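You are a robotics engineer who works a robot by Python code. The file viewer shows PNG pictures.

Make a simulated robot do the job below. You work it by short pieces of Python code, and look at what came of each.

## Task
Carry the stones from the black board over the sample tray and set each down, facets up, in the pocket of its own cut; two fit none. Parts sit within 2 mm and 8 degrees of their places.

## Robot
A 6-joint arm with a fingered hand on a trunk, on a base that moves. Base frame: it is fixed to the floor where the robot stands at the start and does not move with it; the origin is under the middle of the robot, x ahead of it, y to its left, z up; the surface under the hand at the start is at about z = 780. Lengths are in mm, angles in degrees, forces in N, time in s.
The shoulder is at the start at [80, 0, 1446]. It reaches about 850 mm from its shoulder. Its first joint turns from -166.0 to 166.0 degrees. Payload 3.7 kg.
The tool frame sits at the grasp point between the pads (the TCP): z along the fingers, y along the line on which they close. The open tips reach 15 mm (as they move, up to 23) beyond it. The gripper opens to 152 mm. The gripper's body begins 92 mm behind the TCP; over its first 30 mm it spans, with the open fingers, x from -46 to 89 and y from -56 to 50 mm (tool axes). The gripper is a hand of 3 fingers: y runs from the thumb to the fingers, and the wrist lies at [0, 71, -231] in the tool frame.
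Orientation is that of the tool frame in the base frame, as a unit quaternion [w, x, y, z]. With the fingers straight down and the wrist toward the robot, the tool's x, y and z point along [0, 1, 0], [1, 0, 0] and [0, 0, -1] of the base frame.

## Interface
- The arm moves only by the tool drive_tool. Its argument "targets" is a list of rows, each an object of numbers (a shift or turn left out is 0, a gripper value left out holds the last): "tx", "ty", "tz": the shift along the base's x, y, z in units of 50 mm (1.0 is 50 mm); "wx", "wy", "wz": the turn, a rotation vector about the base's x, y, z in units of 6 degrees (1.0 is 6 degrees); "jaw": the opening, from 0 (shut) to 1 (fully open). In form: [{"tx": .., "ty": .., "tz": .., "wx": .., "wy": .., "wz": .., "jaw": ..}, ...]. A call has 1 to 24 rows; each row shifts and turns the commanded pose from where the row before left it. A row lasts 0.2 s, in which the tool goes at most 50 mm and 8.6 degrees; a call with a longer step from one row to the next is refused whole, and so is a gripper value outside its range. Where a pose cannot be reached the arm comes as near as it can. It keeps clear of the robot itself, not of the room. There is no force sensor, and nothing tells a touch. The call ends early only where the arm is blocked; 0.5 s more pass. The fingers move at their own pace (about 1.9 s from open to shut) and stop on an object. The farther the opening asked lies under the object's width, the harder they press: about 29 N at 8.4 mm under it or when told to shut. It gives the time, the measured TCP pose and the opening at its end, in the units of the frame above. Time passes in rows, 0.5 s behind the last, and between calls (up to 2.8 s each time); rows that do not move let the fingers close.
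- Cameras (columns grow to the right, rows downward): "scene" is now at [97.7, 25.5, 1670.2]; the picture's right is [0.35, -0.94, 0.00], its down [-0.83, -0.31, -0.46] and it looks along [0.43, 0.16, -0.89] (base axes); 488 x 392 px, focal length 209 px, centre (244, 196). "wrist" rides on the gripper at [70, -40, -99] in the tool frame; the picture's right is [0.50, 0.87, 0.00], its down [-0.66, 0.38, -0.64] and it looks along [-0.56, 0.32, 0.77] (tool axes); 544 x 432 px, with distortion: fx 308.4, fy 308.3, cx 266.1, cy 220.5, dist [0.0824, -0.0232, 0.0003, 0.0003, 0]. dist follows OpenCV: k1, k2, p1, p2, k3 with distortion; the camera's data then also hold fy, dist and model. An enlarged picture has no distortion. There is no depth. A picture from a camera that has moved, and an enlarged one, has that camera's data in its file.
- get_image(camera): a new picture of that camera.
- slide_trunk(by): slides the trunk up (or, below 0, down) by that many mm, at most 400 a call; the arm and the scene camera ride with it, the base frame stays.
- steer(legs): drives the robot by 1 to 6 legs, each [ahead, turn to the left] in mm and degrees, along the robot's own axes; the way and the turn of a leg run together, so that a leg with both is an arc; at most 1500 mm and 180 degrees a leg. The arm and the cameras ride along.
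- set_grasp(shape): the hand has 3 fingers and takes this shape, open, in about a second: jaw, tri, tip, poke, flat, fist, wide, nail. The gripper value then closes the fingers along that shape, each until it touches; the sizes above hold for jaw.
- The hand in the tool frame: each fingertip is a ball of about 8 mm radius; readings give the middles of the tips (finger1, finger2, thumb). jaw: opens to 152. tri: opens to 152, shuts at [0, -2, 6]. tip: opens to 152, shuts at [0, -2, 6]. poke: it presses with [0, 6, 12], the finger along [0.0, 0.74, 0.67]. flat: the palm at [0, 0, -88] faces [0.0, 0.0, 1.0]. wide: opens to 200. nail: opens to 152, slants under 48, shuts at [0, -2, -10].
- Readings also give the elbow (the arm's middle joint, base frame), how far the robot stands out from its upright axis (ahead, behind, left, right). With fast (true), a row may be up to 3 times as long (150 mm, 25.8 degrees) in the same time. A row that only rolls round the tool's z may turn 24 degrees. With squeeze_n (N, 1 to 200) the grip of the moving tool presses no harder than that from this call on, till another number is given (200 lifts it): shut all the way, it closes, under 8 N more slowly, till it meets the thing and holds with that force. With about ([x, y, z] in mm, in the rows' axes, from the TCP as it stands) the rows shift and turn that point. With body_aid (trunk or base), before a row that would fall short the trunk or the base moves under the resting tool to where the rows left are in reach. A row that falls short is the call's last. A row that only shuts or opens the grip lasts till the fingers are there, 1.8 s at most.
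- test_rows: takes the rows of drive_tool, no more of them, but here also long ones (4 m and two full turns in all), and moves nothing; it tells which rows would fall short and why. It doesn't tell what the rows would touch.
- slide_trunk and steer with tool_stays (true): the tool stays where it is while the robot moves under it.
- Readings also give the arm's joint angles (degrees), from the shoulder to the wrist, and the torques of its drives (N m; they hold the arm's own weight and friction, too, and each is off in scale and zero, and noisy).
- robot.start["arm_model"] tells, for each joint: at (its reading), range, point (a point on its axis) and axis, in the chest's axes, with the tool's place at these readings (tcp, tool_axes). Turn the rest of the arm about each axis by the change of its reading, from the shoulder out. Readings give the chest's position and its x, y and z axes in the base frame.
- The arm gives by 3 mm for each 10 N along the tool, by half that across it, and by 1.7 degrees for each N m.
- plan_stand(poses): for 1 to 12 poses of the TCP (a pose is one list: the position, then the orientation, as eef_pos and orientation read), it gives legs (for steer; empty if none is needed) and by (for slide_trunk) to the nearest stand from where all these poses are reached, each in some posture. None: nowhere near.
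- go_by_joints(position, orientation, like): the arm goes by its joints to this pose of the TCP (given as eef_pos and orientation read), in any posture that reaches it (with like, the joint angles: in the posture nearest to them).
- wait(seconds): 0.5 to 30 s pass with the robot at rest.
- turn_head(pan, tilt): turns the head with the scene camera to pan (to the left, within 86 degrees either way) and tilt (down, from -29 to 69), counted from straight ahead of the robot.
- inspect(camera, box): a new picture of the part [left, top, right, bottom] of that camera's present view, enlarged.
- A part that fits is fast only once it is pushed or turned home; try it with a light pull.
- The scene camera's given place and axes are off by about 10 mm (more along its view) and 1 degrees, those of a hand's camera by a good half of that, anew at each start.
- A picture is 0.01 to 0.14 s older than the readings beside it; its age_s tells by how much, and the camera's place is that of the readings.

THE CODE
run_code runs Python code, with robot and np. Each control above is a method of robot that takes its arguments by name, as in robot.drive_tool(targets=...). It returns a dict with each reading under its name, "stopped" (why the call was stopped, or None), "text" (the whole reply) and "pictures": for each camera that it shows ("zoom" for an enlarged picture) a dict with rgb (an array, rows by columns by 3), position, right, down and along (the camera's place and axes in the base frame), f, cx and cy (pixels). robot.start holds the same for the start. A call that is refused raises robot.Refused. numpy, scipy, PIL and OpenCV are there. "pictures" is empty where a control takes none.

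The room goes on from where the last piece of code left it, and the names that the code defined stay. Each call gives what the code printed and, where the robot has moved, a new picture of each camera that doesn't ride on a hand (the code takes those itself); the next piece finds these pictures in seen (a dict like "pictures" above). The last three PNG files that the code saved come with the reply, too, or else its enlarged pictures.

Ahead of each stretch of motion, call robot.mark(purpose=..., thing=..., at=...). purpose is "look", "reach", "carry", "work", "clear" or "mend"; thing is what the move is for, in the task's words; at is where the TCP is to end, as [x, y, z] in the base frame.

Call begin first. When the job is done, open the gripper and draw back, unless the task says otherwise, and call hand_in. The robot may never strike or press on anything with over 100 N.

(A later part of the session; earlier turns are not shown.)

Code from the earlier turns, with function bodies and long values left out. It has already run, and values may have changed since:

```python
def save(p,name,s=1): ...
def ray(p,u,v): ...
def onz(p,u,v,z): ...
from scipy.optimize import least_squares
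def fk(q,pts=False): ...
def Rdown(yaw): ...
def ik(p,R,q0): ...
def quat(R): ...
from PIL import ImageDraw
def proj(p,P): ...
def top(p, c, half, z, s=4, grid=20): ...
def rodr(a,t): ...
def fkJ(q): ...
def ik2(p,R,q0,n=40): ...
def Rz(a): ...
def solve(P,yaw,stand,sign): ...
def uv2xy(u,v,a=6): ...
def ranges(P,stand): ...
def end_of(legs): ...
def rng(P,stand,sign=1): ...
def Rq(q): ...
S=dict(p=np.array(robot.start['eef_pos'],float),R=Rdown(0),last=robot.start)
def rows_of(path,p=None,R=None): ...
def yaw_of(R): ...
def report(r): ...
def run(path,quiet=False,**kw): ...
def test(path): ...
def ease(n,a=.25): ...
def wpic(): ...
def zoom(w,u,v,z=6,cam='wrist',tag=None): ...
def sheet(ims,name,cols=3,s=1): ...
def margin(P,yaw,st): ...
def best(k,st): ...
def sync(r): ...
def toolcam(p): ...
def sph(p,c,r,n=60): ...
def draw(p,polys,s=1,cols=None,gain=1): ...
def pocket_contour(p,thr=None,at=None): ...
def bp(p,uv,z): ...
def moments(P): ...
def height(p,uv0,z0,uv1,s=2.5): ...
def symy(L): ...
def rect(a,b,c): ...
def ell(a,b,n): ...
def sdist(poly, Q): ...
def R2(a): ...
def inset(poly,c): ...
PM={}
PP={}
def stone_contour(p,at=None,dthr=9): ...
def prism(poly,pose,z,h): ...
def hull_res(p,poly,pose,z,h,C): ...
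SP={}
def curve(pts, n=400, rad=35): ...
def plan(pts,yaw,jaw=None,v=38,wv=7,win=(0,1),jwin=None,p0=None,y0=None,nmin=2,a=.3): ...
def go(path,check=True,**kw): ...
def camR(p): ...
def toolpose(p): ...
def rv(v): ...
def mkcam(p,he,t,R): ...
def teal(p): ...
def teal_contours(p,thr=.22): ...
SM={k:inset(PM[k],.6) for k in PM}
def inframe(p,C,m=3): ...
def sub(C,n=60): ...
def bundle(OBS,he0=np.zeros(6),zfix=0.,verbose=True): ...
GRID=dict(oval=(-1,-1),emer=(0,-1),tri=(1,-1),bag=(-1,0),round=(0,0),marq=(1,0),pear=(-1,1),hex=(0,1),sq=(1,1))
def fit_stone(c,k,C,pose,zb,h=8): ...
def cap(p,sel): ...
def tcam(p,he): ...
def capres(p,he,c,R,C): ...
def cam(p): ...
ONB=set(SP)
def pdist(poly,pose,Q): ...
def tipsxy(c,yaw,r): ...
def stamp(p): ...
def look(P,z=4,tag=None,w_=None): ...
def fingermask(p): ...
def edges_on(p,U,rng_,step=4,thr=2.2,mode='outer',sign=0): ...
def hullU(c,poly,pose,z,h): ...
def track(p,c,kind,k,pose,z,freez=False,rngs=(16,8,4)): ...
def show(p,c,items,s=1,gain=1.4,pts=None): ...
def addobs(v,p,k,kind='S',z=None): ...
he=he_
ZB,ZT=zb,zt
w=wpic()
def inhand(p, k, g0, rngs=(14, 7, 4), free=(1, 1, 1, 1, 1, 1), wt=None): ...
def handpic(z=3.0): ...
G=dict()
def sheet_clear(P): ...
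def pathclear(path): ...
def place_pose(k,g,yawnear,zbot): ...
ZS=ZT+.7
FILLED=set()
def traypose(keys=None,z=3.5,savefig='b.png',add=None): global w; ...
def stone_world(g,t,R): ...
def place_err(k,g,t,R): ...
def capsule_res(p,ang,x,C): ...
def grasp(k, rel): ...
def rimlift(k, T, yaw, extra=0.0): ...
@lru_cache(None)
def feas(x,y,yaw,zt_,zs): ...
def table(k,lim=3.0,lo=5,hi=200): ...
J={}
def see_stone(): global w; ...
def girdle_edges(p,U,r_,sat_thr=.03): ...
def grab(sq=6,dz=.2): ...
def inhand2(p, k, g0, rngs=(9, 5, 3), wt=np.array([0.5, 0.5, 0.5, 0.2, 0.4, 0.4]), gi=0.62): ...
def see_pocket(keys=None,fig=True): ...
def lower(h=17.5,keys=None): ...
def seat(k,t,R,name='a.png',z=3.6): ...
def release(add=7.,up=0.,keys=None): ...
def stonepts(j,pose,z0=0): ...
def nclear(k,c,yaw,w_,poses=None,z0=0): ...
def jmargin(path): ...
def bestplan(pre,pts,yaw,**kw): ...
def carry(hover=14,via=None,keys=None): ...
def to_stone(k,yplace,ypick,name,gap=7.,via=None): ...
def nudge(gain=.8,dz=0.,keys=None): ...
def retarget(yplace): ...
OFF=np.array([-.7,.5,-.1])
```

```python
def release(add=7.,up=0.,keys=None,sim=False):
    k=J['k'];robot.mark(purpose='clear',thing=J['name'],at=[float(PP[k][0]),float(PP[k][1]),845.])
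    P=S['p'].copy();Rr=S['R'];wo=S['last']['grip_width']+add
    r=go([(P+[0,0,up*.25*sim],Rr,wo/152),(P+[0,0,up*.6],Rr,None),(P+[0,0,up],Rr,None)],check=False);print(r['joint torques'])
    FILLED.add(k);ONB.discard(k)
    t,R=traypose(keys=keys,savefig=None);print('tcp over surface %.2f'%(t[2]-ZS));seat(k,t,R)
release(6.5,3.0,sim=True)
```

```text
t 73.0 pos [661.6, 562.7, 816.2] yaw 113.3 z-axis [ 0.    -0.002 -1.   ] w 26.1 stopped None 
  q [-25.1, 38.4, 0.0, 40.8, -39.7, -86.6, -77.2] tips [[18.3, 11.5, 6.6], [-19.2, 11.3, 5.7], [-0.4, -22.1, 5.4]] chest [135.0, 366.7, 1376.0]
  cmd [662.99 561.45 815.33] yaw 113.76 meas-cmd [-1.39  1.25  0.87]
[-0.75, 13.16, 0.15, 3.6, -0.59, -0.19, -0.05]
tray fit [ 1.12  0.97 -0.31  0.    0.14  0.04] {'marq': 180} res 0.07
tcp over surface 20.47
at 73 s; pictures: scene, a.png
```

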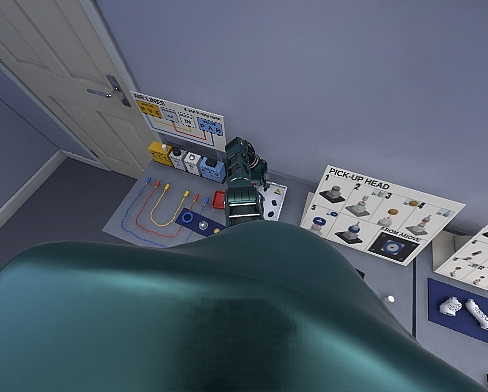

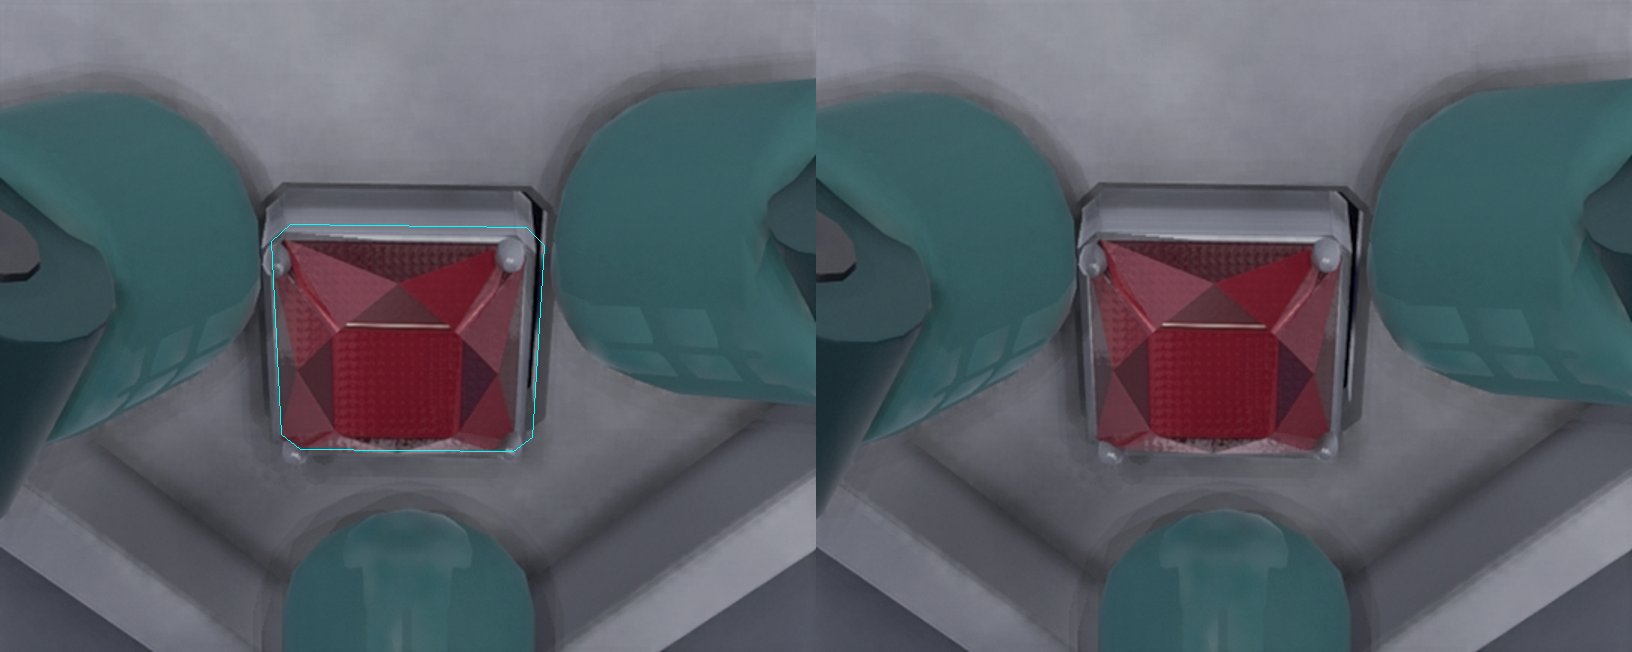

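```python
table('marq',3,95,150)
SP['marq'][2]=8.
to_stone('marq',106,107,'marquise stone',via=[np.r_[S['p'][:2],848],(430,296,846)])
```

```text
== marq stone [420.8 280.    9. ] pocket [671.5 507.8   7.8]
103 L0.5/2.6 mu0.10 sk[23 32  5] r17.8 c[-1.4  2.8] 1340 1410 [(104, 1340)]
108 L0.0/0.0 mu0.05 sk[28 27 10] r17.8 c[-2.6  2.6] 1340 1410 [(109, 1340)]
113 L0.0/0.0 mu0.25 sk[33 22 15] r17.9 c[-3.9  2.3] 1340 1410 [(114, 1340)]
118 L0.0/0.0 mu0.25 sk[28 24 20] r18.1 c[-5.1  2. ] 1340 1410 [(119, 1340)]
123 L0.0/0.0 mu0.20 sk[16 34 25] r18.1 c[-6.1  1.4] 1340 1445 [(124, 1340)]
128 L0.0/0.0 mu0.20 sk[ 4 30 30] r18.1 c[-6.6  0.6] 1340 1445 [(129, 1340)]
133 L0.0/0.0 mu0.20 sk[ 7 25 31] r18.2 c[-6.4 -0.2] 1340 1445 [(134, 1340)]
138 L0.0/0.0 mu0.15 sk[18 20 22] r18.2 c[-5.8 -0.8] 1340 1445 [(139, 1340)]
143 L0.0/0.0 mu0.15 sk[29 15 22] r18.1 c[-4.9 -1.2] 1340 1470 [(144, 1340)]
148 L0.0/0.0 mu0.05 sk[28 10 27] r18.0 c[-3.6 -1.4] 1340 1470 [(149, 1340)]
pick yaw 106.2 centre [418.3 282.3] opening 27.7 neighbours {'emer': 16.5, 'pent': 18.0}
rows 14 joint margin 12 (0.08, 0.88) sheet 67 wall 36
t 76.3 pos [416.8, 282.5, 823.3] yaw 106.3 z-axis [-0.003  0.004 -1.   ] w 26.2 stopped None 
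  q [13.8, -18.9, 0.0, 119.4, -36.1, -83.5, -115.3] tips [[18.3, 11.5, 6.6], [-19.2, 11.3, 5.7], [-0.4, -22.1, 5.4]] chest [134.9, 366.6, 1376.0]
  cmd [418.99 281.82 824.1 ] yaw 106.20 meas-cmd [-2.19  0.68 -0.8 ]
stone [420.84 280.     6.43 786.34] moved [ 0.  -0.  -1.6] 93 0.12 step [  0.51   0.08 -21.86] turn -1.69
at 76 s; pictures: scene, a.png, b.png
```

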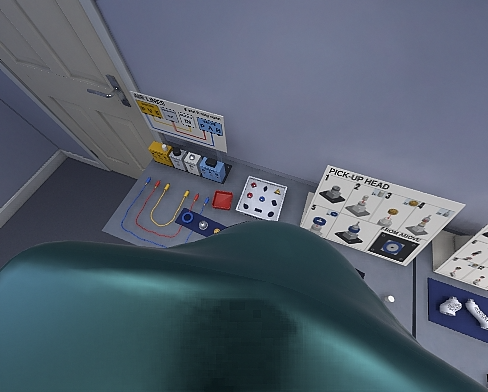

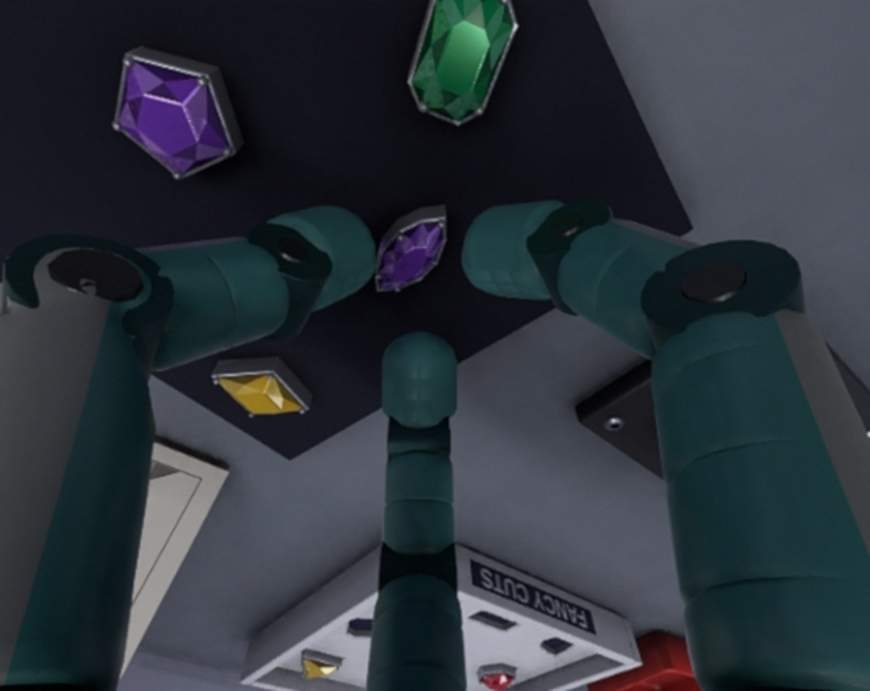

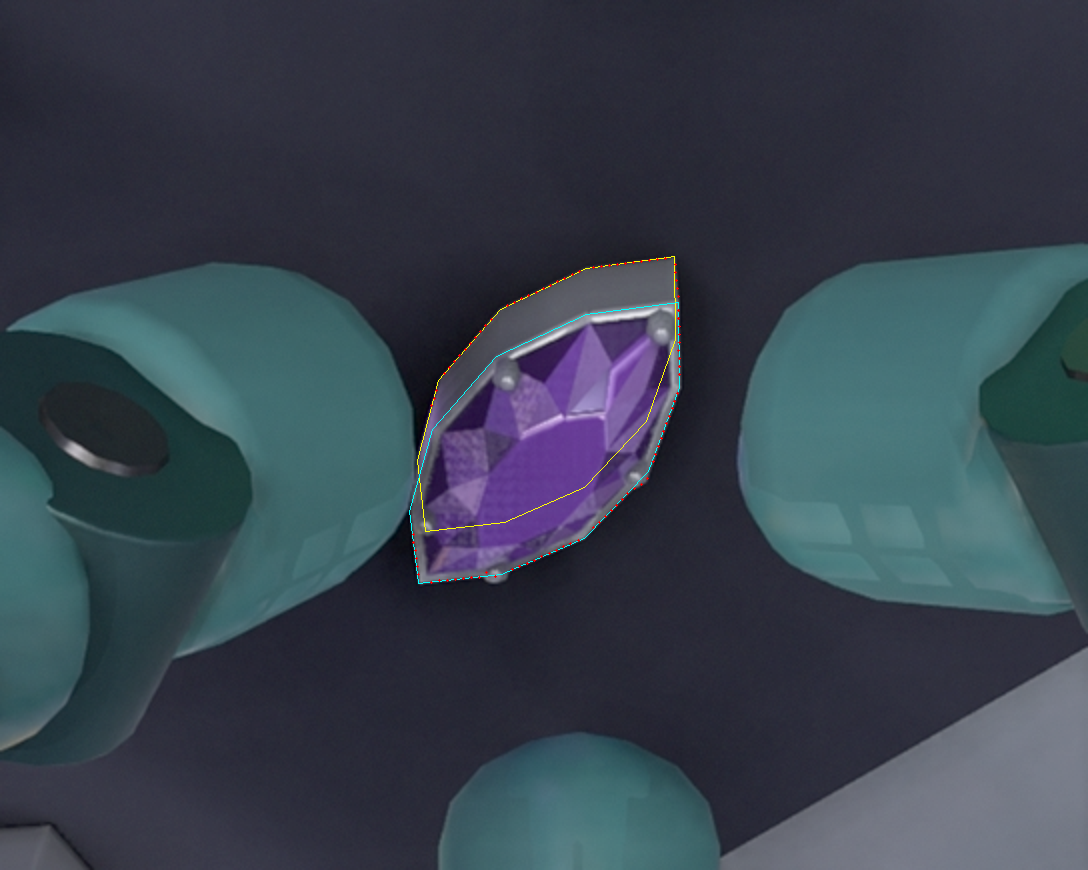

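```python
SM['marq']=SM['marq']*1.007
retarget(106.5)
grab()
```

```text
stone [421.16 280.3    6.46 785.52] moved [ 0.4  0.3 -1.5] 94 0.13 step [  0.7    0.35 -22.35] turn -1.15
t 78.7 pos [419.0, 281.4, 803.5] yaw 104.7 z-axis [-0.004  0.003 -1.   ] w 15.3 stopped None 
  q [13.6, -18.5, 0.0, 114.6, -36.9, -81.0, -111.3] tips [[12.2, 6.5, 7.0], [-14.2, 8.3, 6.2], [0.6, -15.1, 5.7]] chest [134.9, 366.6, 1376.0]
  cmd [419.68 282.17 801.95] yaw 105.04 meas-cmd [-0.68 -0.77  1.55]
[-0.76, 1.8, 0.1, 4.16, -0.55, 0.18, 0.0]
planned [ -2.95  -1.88 -16.2  -98.7    0.     0.  ] 
held    [ -3.61  -2.54 -17.1  -96.91   1.85  -0.15] 61 0.11
at 79 s; pictures: scene, b.png, a.png
```

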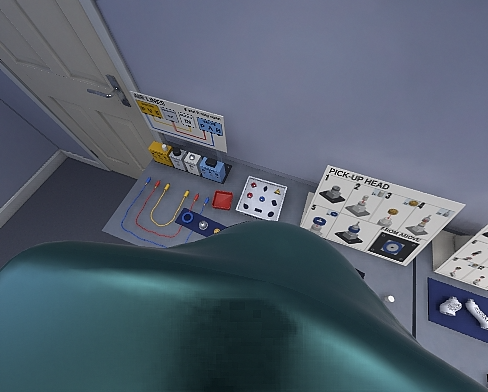

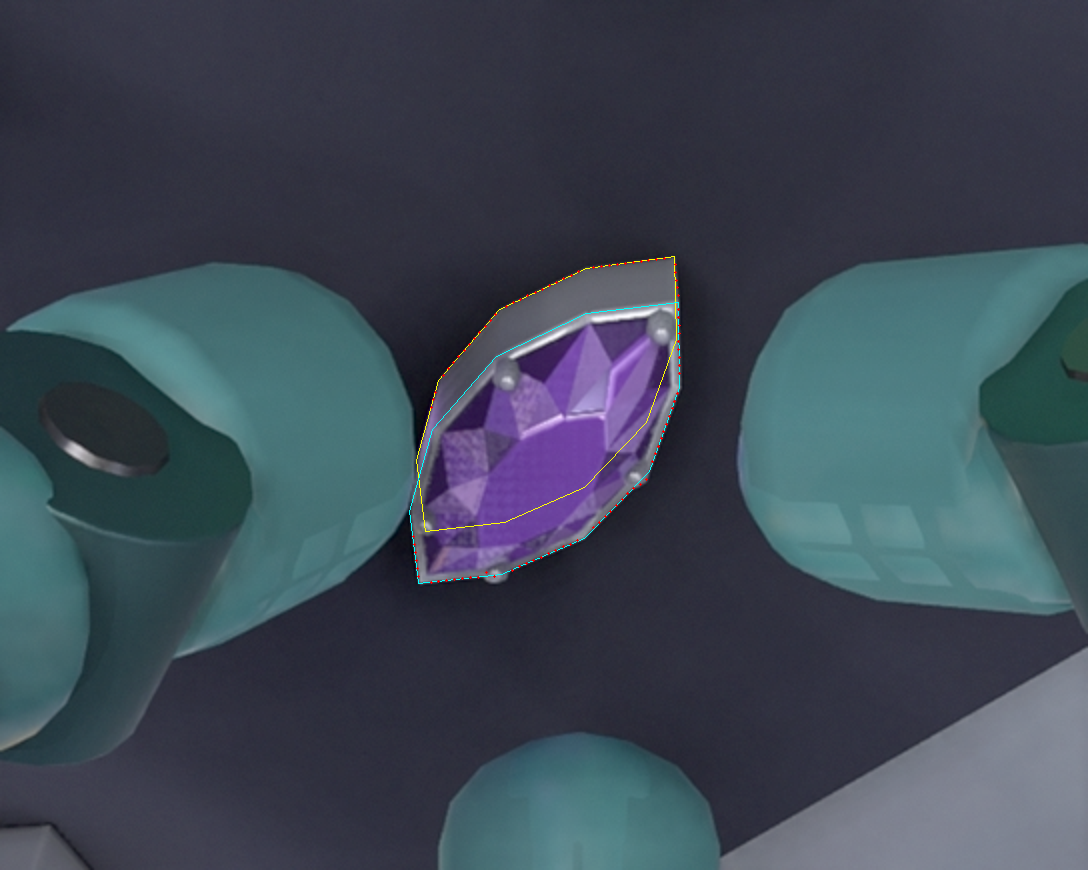

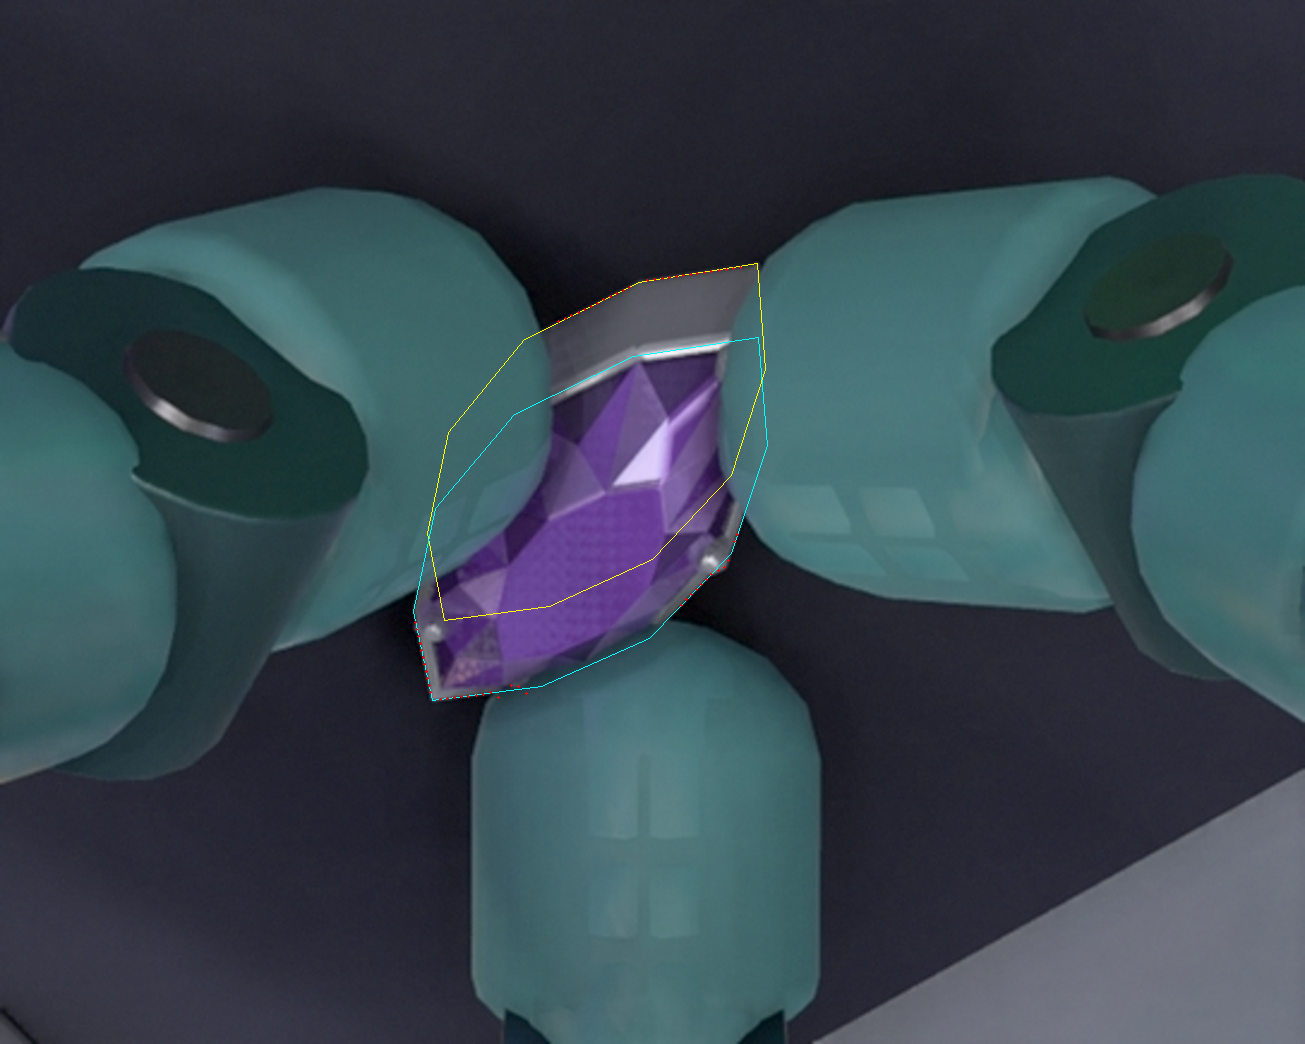

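```python
k='marq';robot.mark(purpose='carry',thing=J['name'],at=[671.,508.,812.])
p0=S['p'].copy();r=go([(p0+[0,0,z],S['R'],None) for z in(4,10,16)],check=False)
p=handpic();g,n,e,im=inhand(p,k,G[k],rngs=(14,7,3),wt=np.array([.02,.02,.8,.02,1.,1.]));print(G[k].round(2),'\n',g.round(2),n,e);im.save('a.png')
```

```text
t 79.6 pos [418.6, 282.4, 817.3] yaw 104.7 z-axis [-0.002  0.004 -1.   ] w 14.8 stopped None 
  q [13.6, -18.5, 0.0, 118.0, -36.6, -83.6, -113.3] tips [[12.6, 6.8, 6.1], [-14.2, 8.3, 6.2], [0.6, -15.1, 5.7]] chest [134.9, 366.6, 1376.0]
  cmd [419.68 282.17 817.95] yaw 105.04 meas-cmd [-1.08  0.23 -0.65]
[ -3.61  -2.54 -17.1  -96.91   1.85  -0.15] 
 [ -3.67  -2.52 -17.41 -96.72   1.68  -0.35] 59 0.13337672510262166
at 80 s; pictures: scene, a.png
```

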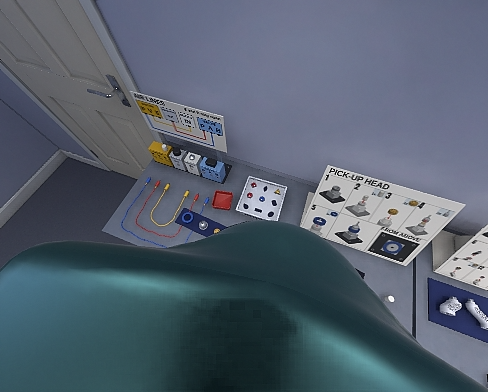

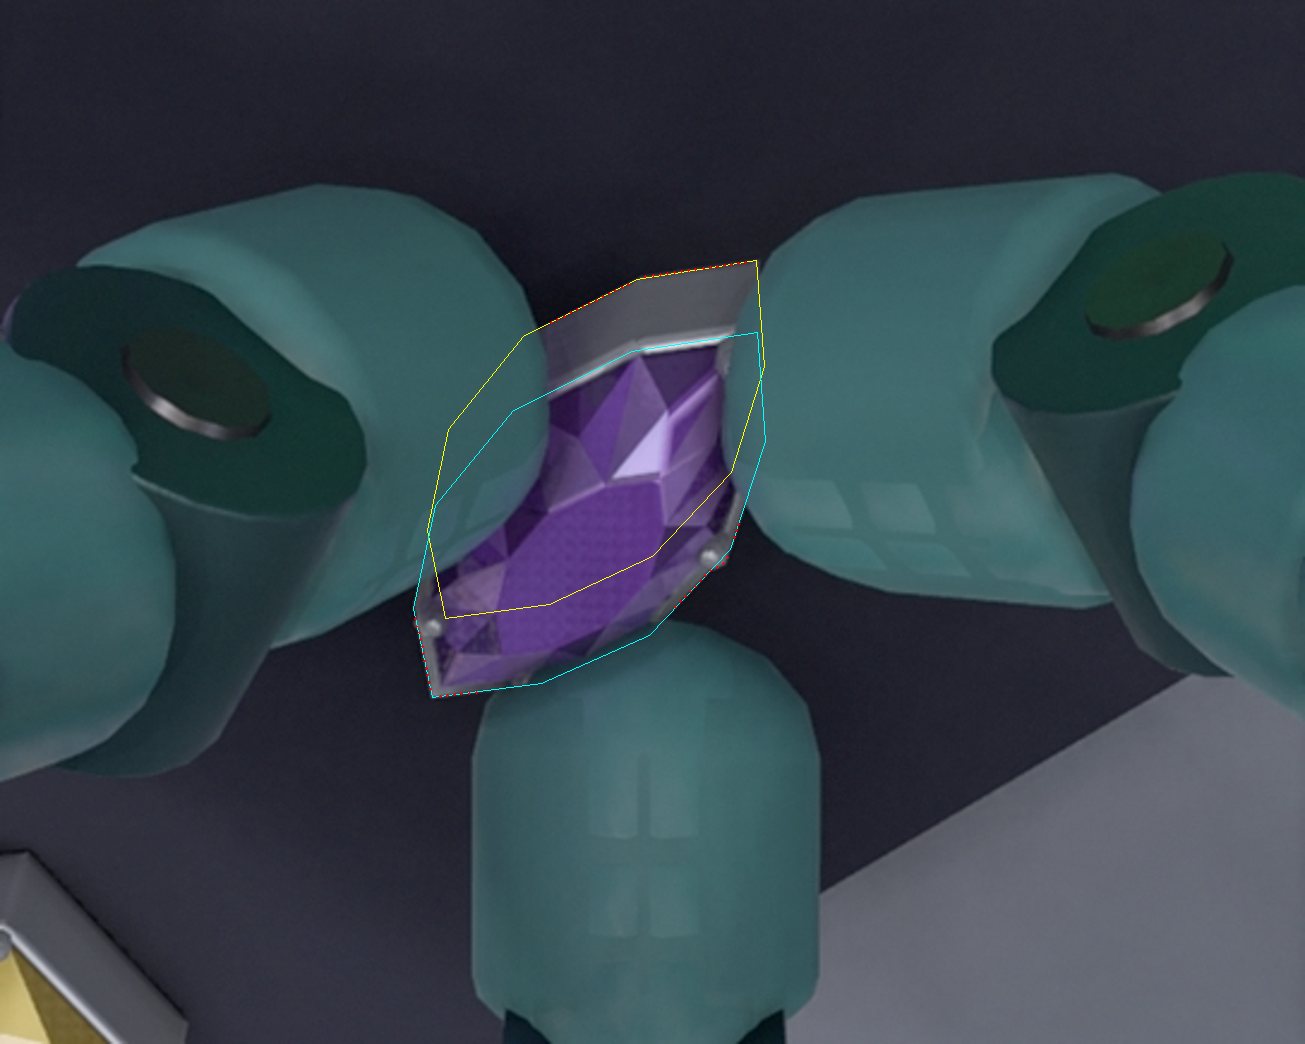

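```python
G[k]=g;J['p0']=p
def carry(hover=14,via=None,keys=None,lifts=(4,11,21)):
    k=J['k'];P,yaw=place_pose(k,G[k],J['yplace'],ZS+hover);H=P-OFF;p0=S['p']
    lift=[(p0+[0,0,z],S['R'],None) for z in lifts]
    pts=list(via)+[np.r_[H[:2]+[-3,-3],846]]
    path=bestplan(lift,list(pts)+[H],yaw,p0=lift[-1][0],v=40);print('yaw %.1f'%yaw)
    robot.mark(purpose='carry',thing=J['name'],at=[float(P[0]),float(P[1]),float(ZS+17.3)])
    r=go(path)
    if r is not None: see_pocket(keys)
carry(via=[(428,290,847),(545,415,848)],lifts=(6,))
```

```text
rows 13 joint margin 10 (0.08, 0.88) sheet 61 wall 31
yaw 104.5
t 82.7 pos [668.1, 510.8, 826.3] yaw 104.3 z-axis [-0.     0.002 -1.   ] w 15.5 stopped None 
  q [-19.1, 35.0, 0.0, 49.8, -39.0, -92.9, -78.2] tips [[12.6, 6.8, 6.1], [-13.3, 7.6, 6.2], [0.6, -15.1, 5.7]] chest [135.0, 366.6, 1376.0]
  cmd [668.8  510.23 826.53] yaw 104.52 meas-cmd [-0.7   0.57 -0.23]
tray fit [ 4.230e+00  5.320e+00 -1.207e+01 -0.000e+00  1.000e-02 -1.600e+00] {'marq': 63} res 0.58
change in grip [ 0.11 -0.17 -0.82 -0.66  1.11  0.61] (27, 53) (27, 50)
stone-pocket: dx 4.16 dy 5.44, bottom over surface 1.68, turn needed 1.90 tilt [0.   0.19]
stone-pocket: dx 4.29 dy 5.59, bottom over surface 0.86, turn needed 2.56 tilt [0.   0.19]
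tcp over surface 19.10
at 83 s; pictures: scene, b.png, a.png, c.png
```

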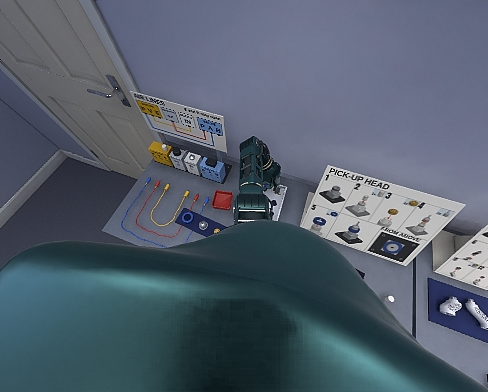

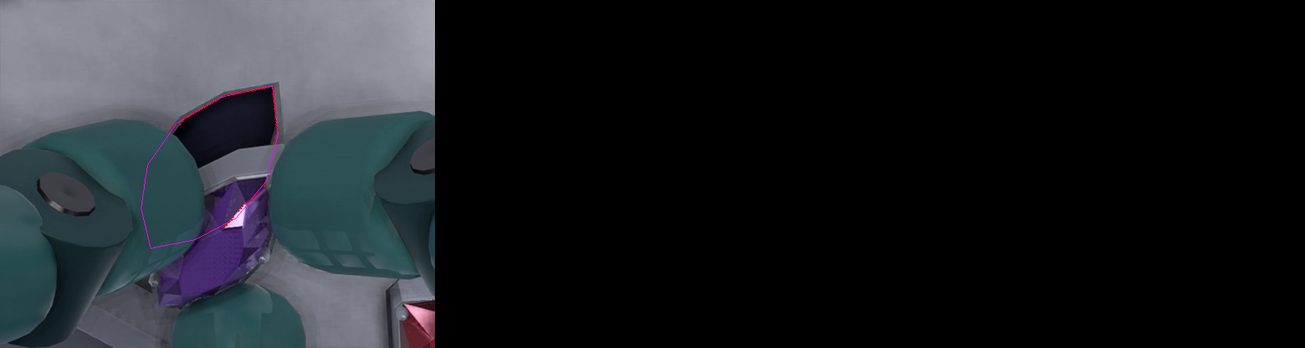

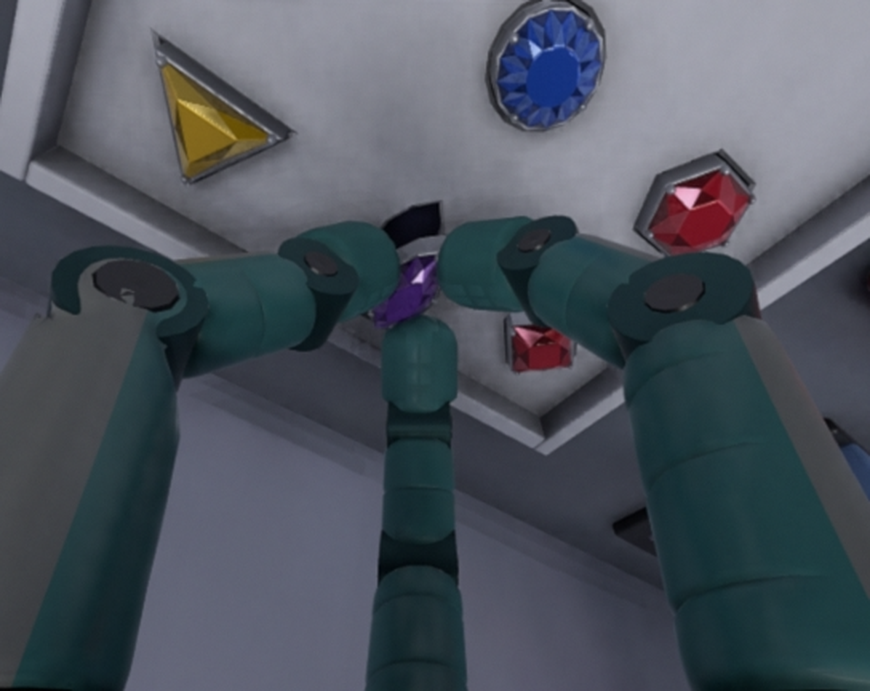

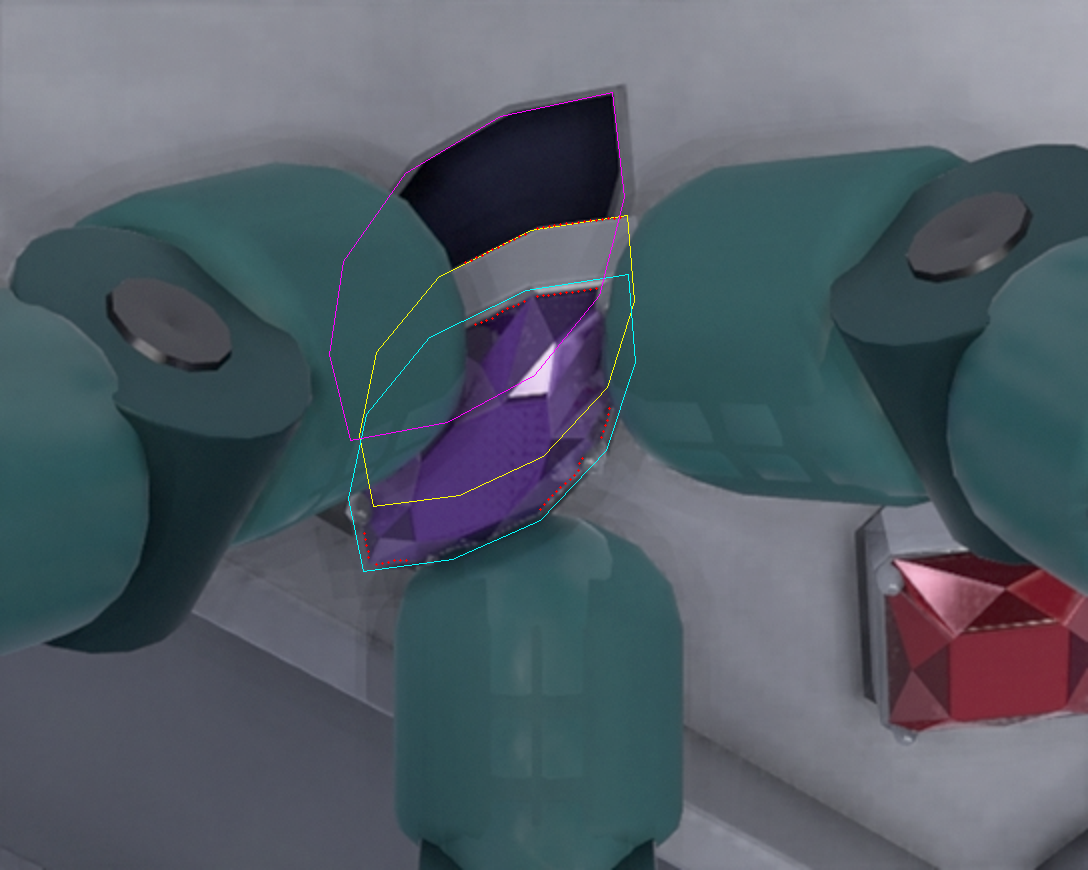

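```python
CW,CH=.85,.8
def traypose(keys=None,z=3.5,savefig='b.png',add=None,held=True,calib=False):
    global w,CW,CH
    w=stamp(wpic());t0_,R0_=toolpose(w);t0_=t0_+[.5,.8,0];c0=mkcam(w,he,t0_,R0_);pics=[]
    for k in (keys or list(GRID)):
        u,v=proj(c0,np.r_[PP[k][:2],ZT])
        if -10<u<554 and -10<v<442 and (np.r_[PP[k][:2],ZT]-c0['position'])@c0['along']>50: pics.append((k,zoom(w,u,v,z,tag='P'+k)))
    x=np.zeros(8);hk=J.get('k');held=hk is not None and hk in G and hk not in FILLED and S['last']['grip_width']<J['wo']-4
    def cm(p,x): return mkcam(p,he,t0_+x[:3],rv(x[3:6])@R0_)
    def model(k,c,x): return hullU(c,inset(PM[k],-(CW+x[6])),PP[k],ZT+CH+x[7],0) if k in FILLED else hullU(c,PM[k],PP[k],ZT,0)
    for r_ in (14,7,4):
        E=[]
        for k,p in pics:
            c=cm(p,x);C=edges_on(p,model(k,c,x),r_ if k not in FILLED else min(r_,8),mode='max',sign=1,thr=7 if k not in FILLED else 6)
            if len(C):
                Q=bp(c,C,ZT);Ql=(Q[:,:2]-PP[k][:2])@R2(PP[k][2]);e_=np.roll(PM[k],-1,0)-PM[k];n=np.stack([e_[:,1],-e_[:,0]],1);n/=np.linalg.norm(n,axis=1)[:,None]
                nn=n[(Ql@n.T-(PM[k]*n).sum(1)).argmax(1)]@R2(PP[k][2]).T;d=c['position']-Q
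                C=C[(d[:,:2]*nn).sum(1)/d[:,2]<.85]
                if k in FILLED and len(C): C=C[sdist(hullU(c,SM[k],PP[k],ZS+3,2.5),C)>9]
                if held and len(C):
                    gg=J.get('g',G[hk]);C=C[sdist(hullU(mkcam(p,he,np.zeros(3),Rdown(0)),SM[hk],np.r_[gg[:2],gg[3]],gg[2]-.5,10),C)>5]
            E.append(C)
        def f(x):
            e=np.concatenate([sdist(model(k,cm(p,x),x),C)*(1 if k not in FILLED else .7) for (k,p),C in zip(pics,E) if len(C)>8]+[np.zeros(0)])/max(.6,r_/7)
            return np.r_[np.sign(e)*np.sqrt(np.log1p(e*e))*.5,x[:2]/.7,x[2]/.4,x[3:6]/.08,x[6:]/.15]
        s=least_squares(f,x);x=s.x
    print('tray fit',x.round(2),{k:len(C) for (k,p),C in zip(pics,E)},'res',np.median(abs(s.fun)).round(2))
    if savefig:
        ims=[]
        for (k,p),C in zip(pics,E):
            if len(C)>8:
                im=draw(p,[model(k,cm(p,x),x)],1,[(255,0,255)],1.1);d=ImageDraw.Draw(im)
                for u,v in C:d.ellipse([u-1,v-1,u+1,v+1],fill=(255,0,0))
                ims.append(im)
        if ims: sheet(ims,savefig,3,.9)
    return t0_+x[:3],rv(x[3:6])@R0_
see_pocket()
```

```text
tray fit [-0.14  0.82  0.3   0.03 -0.01 -0.02  0.15  0.14] {'tri': 111, 'round': 87, 'marq': 46, 'hex': 99, 'sq': 27} res 0.05
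change in grip [ 0.12 -0.14 -0.79 -0.71  1.05  0.66] (27, 53) (27, 49)
stone-pocket: dx 0.37 dy 1.84, bottom over surface 14.05, turn needed 0.32 tilt [0.02 0.22]
stone-pocket: dx 0.48 dy 1.99, bottom over surface 13.27, turn needed 1.03 tilt [0.02 0.22]
tcp over surface 31.48
at 83 s; pictures: b.png, a.png, c.png
```

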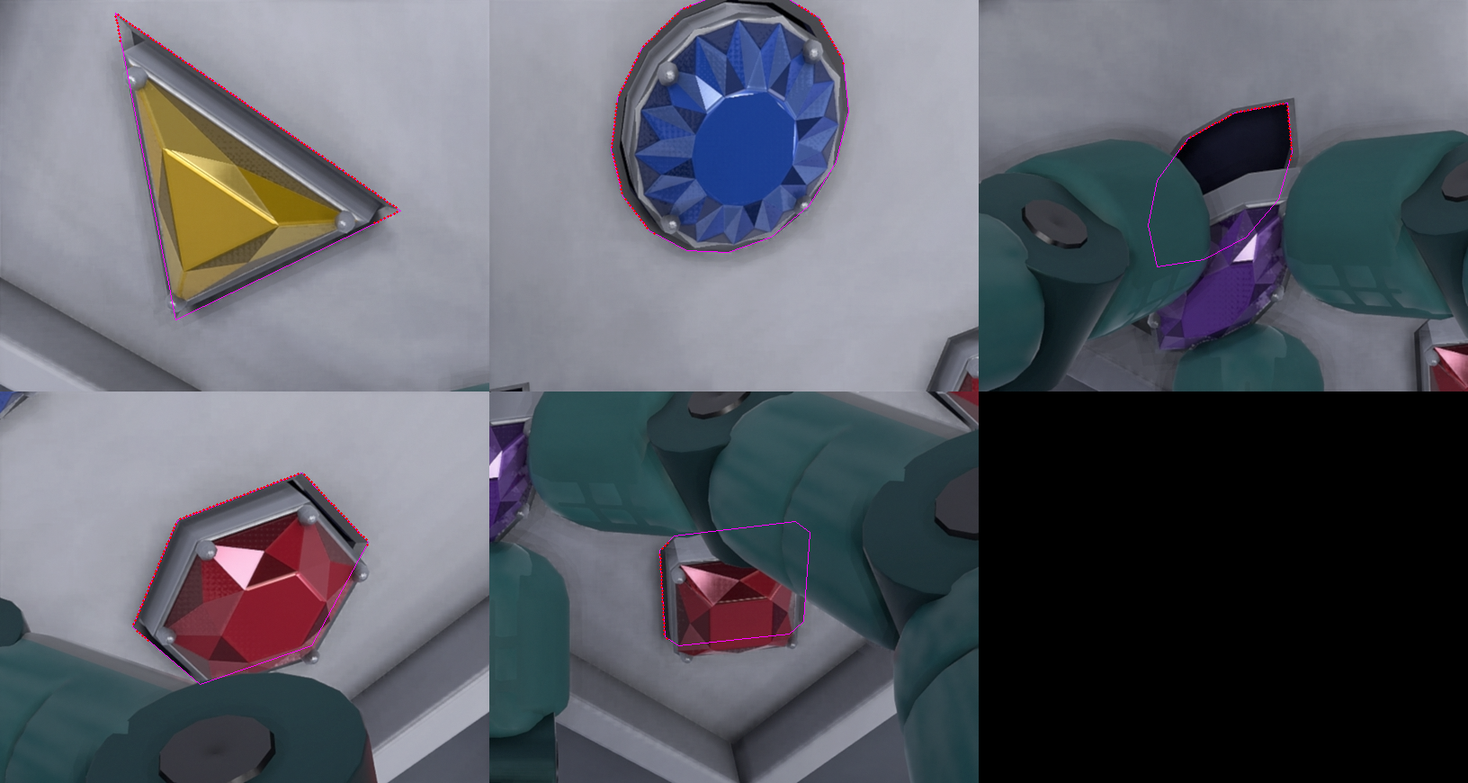

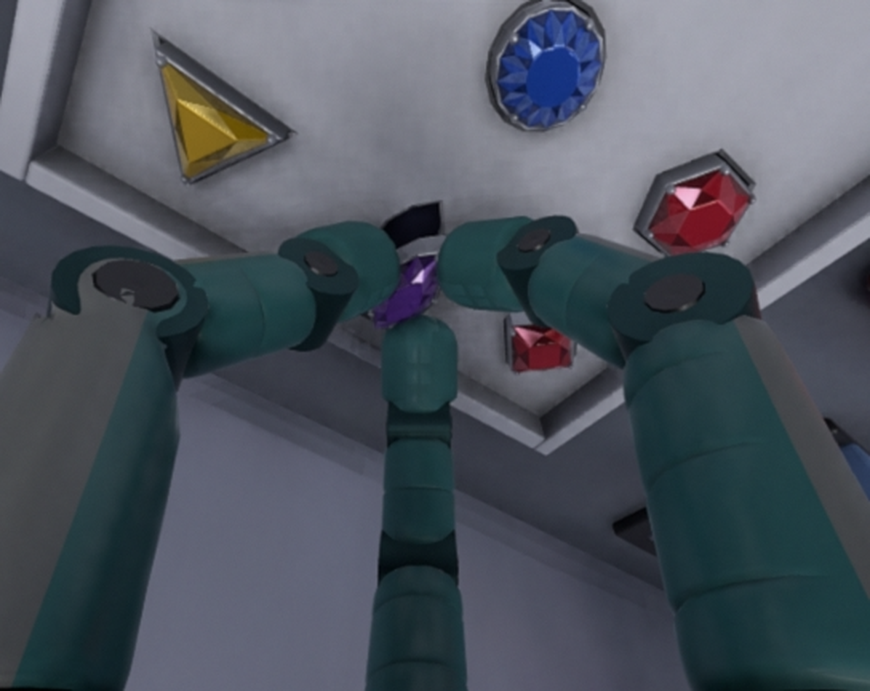

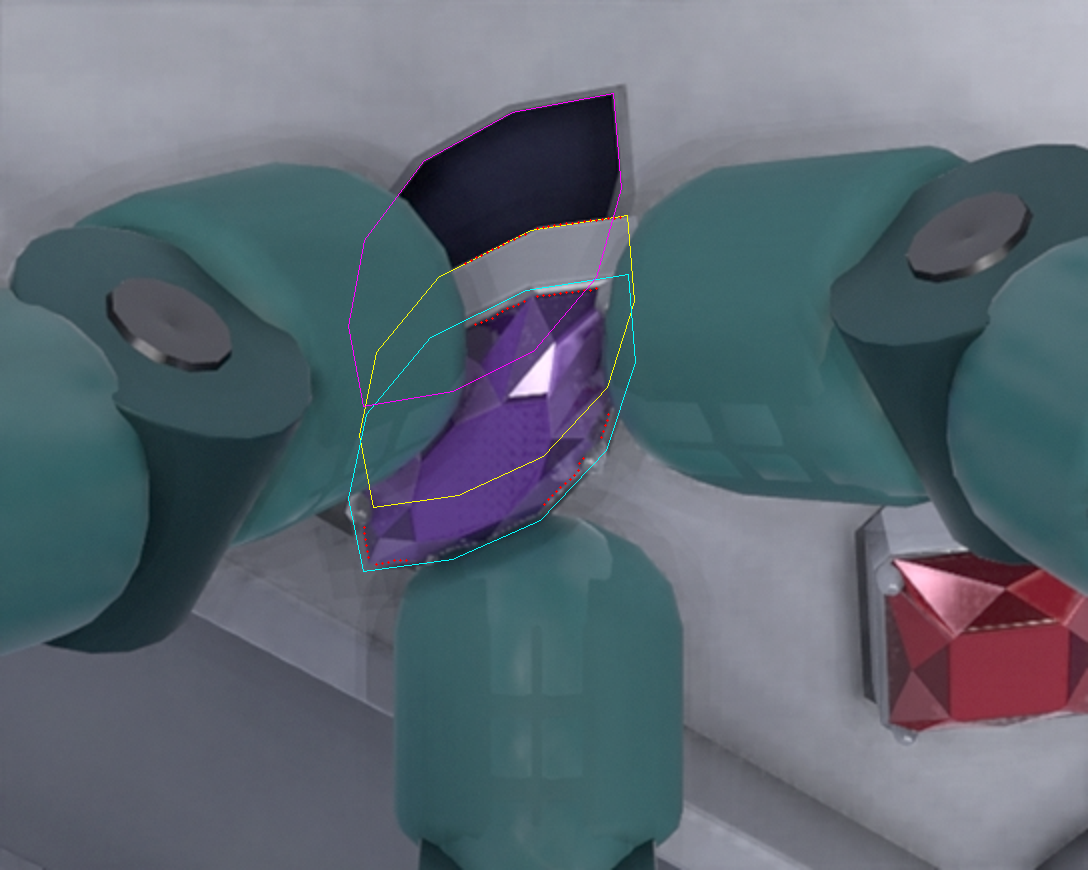

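```python
CW,CH=1.,1.
J['e']=(np.array([-.4,-1.75]),J['e'][1],.6)
lower(18.1)
```

```text
t 84.0 pos [668.8, 508.8, 813.1] yaw 104.7 z-axis [-0.001  0.004 -1.   ] w 15.5 stopped None 
  q [-18.8, 35.4, 0.0, 46.0, -39.0, -89.9, -76.6] tips [[11.9, 7.6, 5.8], [-13.3, 7.6, 6.2], [0.2, -14.1, 5.1]] chest [135.0, 366.6, 1376.0]
  cmd [668.4  508.48 813.15] yaw 105.12 meas-cmd [ 0.4   0.32 -0.05]
[-0.71, 12.79, 0.1, 4.01, -0.6, -0.25, -0.03]
tray fit [-0.01 -0.09  0.43 -0.05  0.01 -0.01  0.    0.04] {'tri': 118, 'round': 127, 'marq': 9, 'hex': 95, 'sq': 53} res 0.07
change in grip [ 0.05  0.02 -0.67 -0.56  1.47  1.39] (27, 53) (26, 42)
stone-pocket: dx 0.25 dy -0.65, bottom over surface 1.03, turn needed -0.17 tilt [0.01 0.21]
stone-pocket: dx 0.22 dy -0.60, bottom over surface 0.36, turn needed 0.39 tilt [0.01 0.21]
tcp over surface 18.45
at 84 s; pictures: scene, c.png
```

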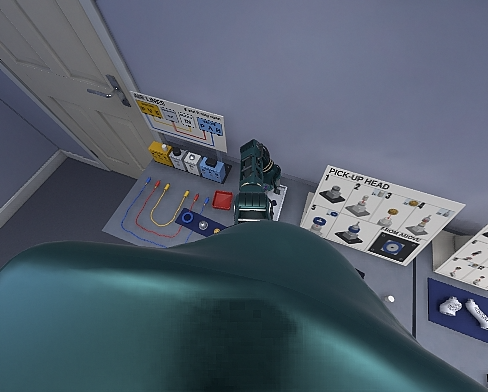

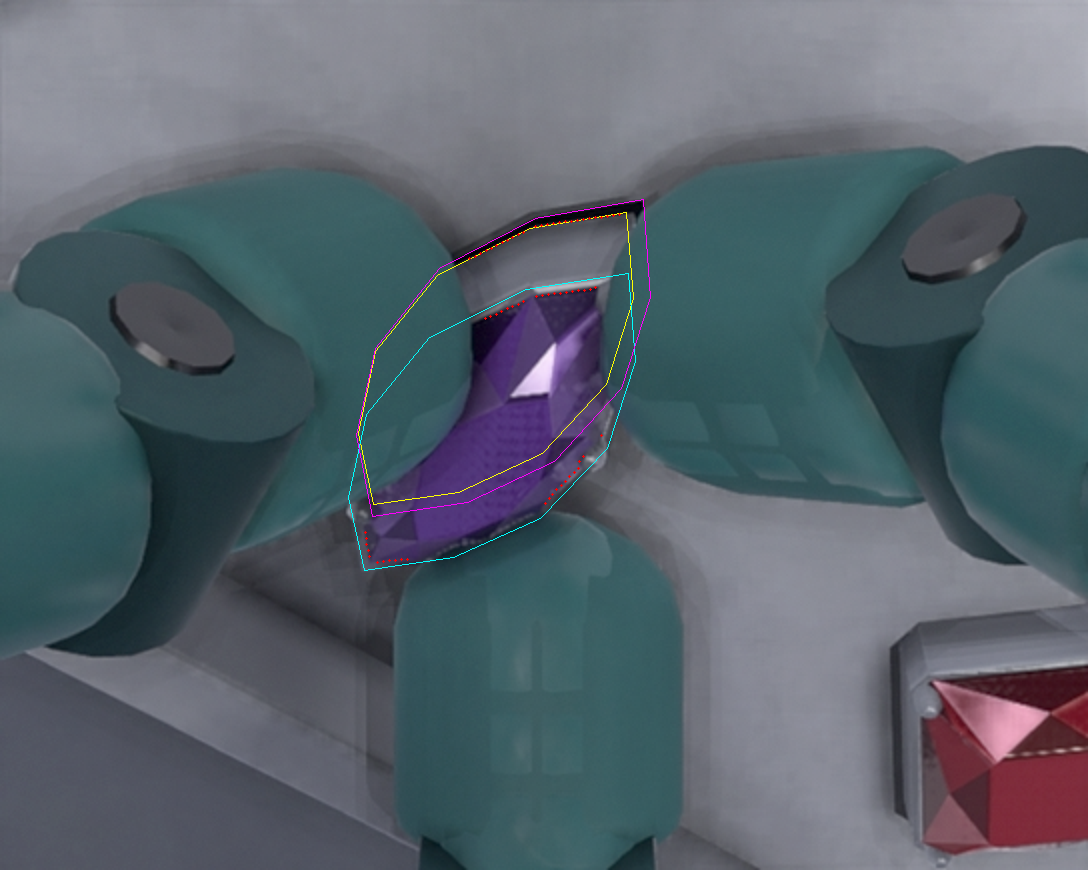

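```python
release(7.5,1.5)
```

```text
t 85.4 pos [667.5, 508.7, 814.1] yaw 104.7 z-axis [-0.001  0.004 -1.   ] w 23.5 stopped None 
  q [-18.9, 35.3, 0.0, 46.6, -39.0, -90.2, -76.9] tips [[18.0, 9.9, 6.4], [-16.9, 10.6, 6.4], [-0.3, -19.9, 5.5]] chest [135.1, 366.7, 1376.0]
  cmd [668.4  508.48 814.65] yaw 105.12 meas-cmd [-0.9   0.22 -0.55]
[-0.79, 12.65, 0.07, 3.82, -0.6, -0.22, -0.05]
tray fit [ 0.1   0.03  0.74 -0.08  0.02 -0.01  0.   -0.1 ] {'tri': 117, 'round': 125, 'marq': 44, 'hex': 85, 'sq': 69} res 0.09
tcp over surface 19.80
at 85 s; pictures: scene, a.png
```

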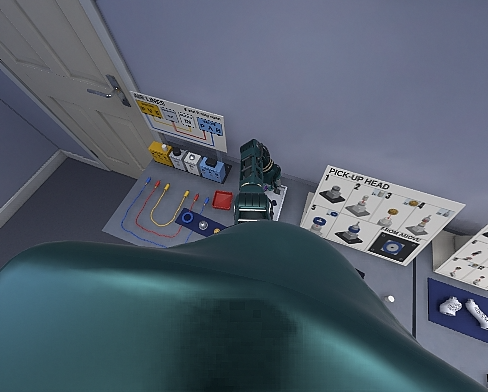

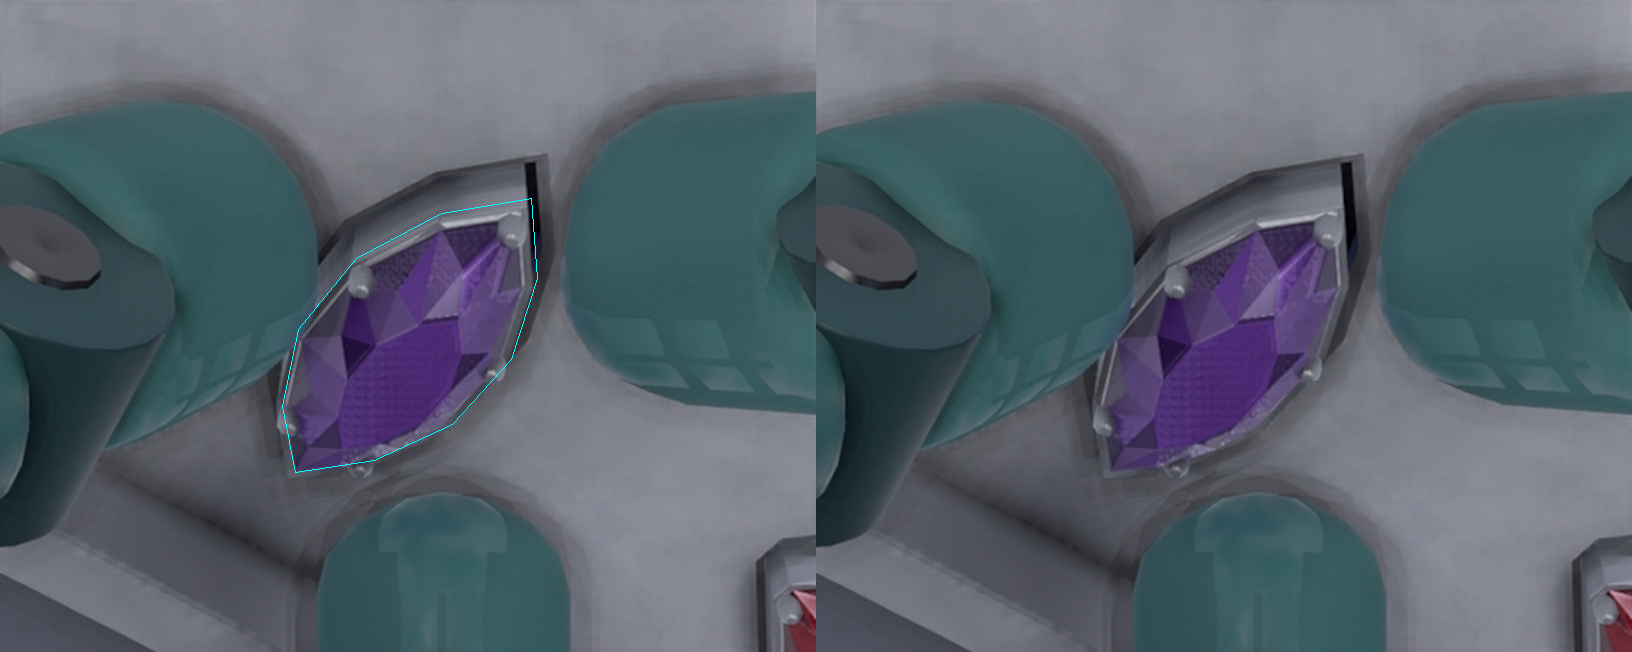

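```python
table('emer',3,115,150)
OFF=np.array([-1.3,.3,-.4])
to_stone('emer',133,122,'emerald-cut stone',gap=8,via=[np.r_[S['p'][:2],848],(388,268,846)])
```

```text
== emer stone [376.8 251.6  26.7] pocket [623.6 444.7  37.9]
118 L2.7/6.6 mu0.15 sk[12 18 10] r20.4 c[1.3 3.2] 1340 1470 [(107, 1340)]
123 L1.4/5.4 mu0.15 sk[10 20  5] r20.2 c[0.6 3.3] 1340 1470 [(112, 1340)]
128 L0.1/4.1 mu0.00 sk[15 15  0] r20.2 c[0.  3.3] 1340 1470 [(117, 1340)]
133 L0.0/2.6 mu0.15 sk[20 10  5] r20.2 c[-0.6  3.3] 1340 1470 [(122, 1340)]
138 L0.0/0.8 mu0.15 sk[18 12 10] r20.4 c[-1.3  3.2] 1340 1470 [(127, 1340)]
143 L0.0/0.0 mu0.05 sk[ 7 21 15] r20.5 c[-1.8  2.9] 1340 1470 [(132, 1340)]
148 L0.0/0.0 mu0.20 sk[ 5 27 20] r20.5 c[-2.   2.3] 1340 1470 [(137, 1340)]
pick yaw 121.9 centre [374.8 254.3] opening 33.6 neighbours {'pent': 23.3}
rows 15 joint margin 14 (0.08, 0.88) sheet 51 wall 32
would fall short: row 12, 13, 14, 15 (row 12: the arm would meet the robot's body; short by 7.0 mm and 0.0 degrees; no clear posture reaches the last pose from here; it does with the base 100.0 mm ahead and 0.0 to the left; it does with the tool turned by [-8.0, 13.0, 0.0] degrees about the base axes; with body_aid the robot looks for a place from which the rows are in reach)
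fingertips at the last pose, as now bent (base frame): [[355.0, 254.0, 819.0], [384.0, 272.0, 819.0], [386.0, 237.0, 819.0]]
at 85 s; pictures: scene
```

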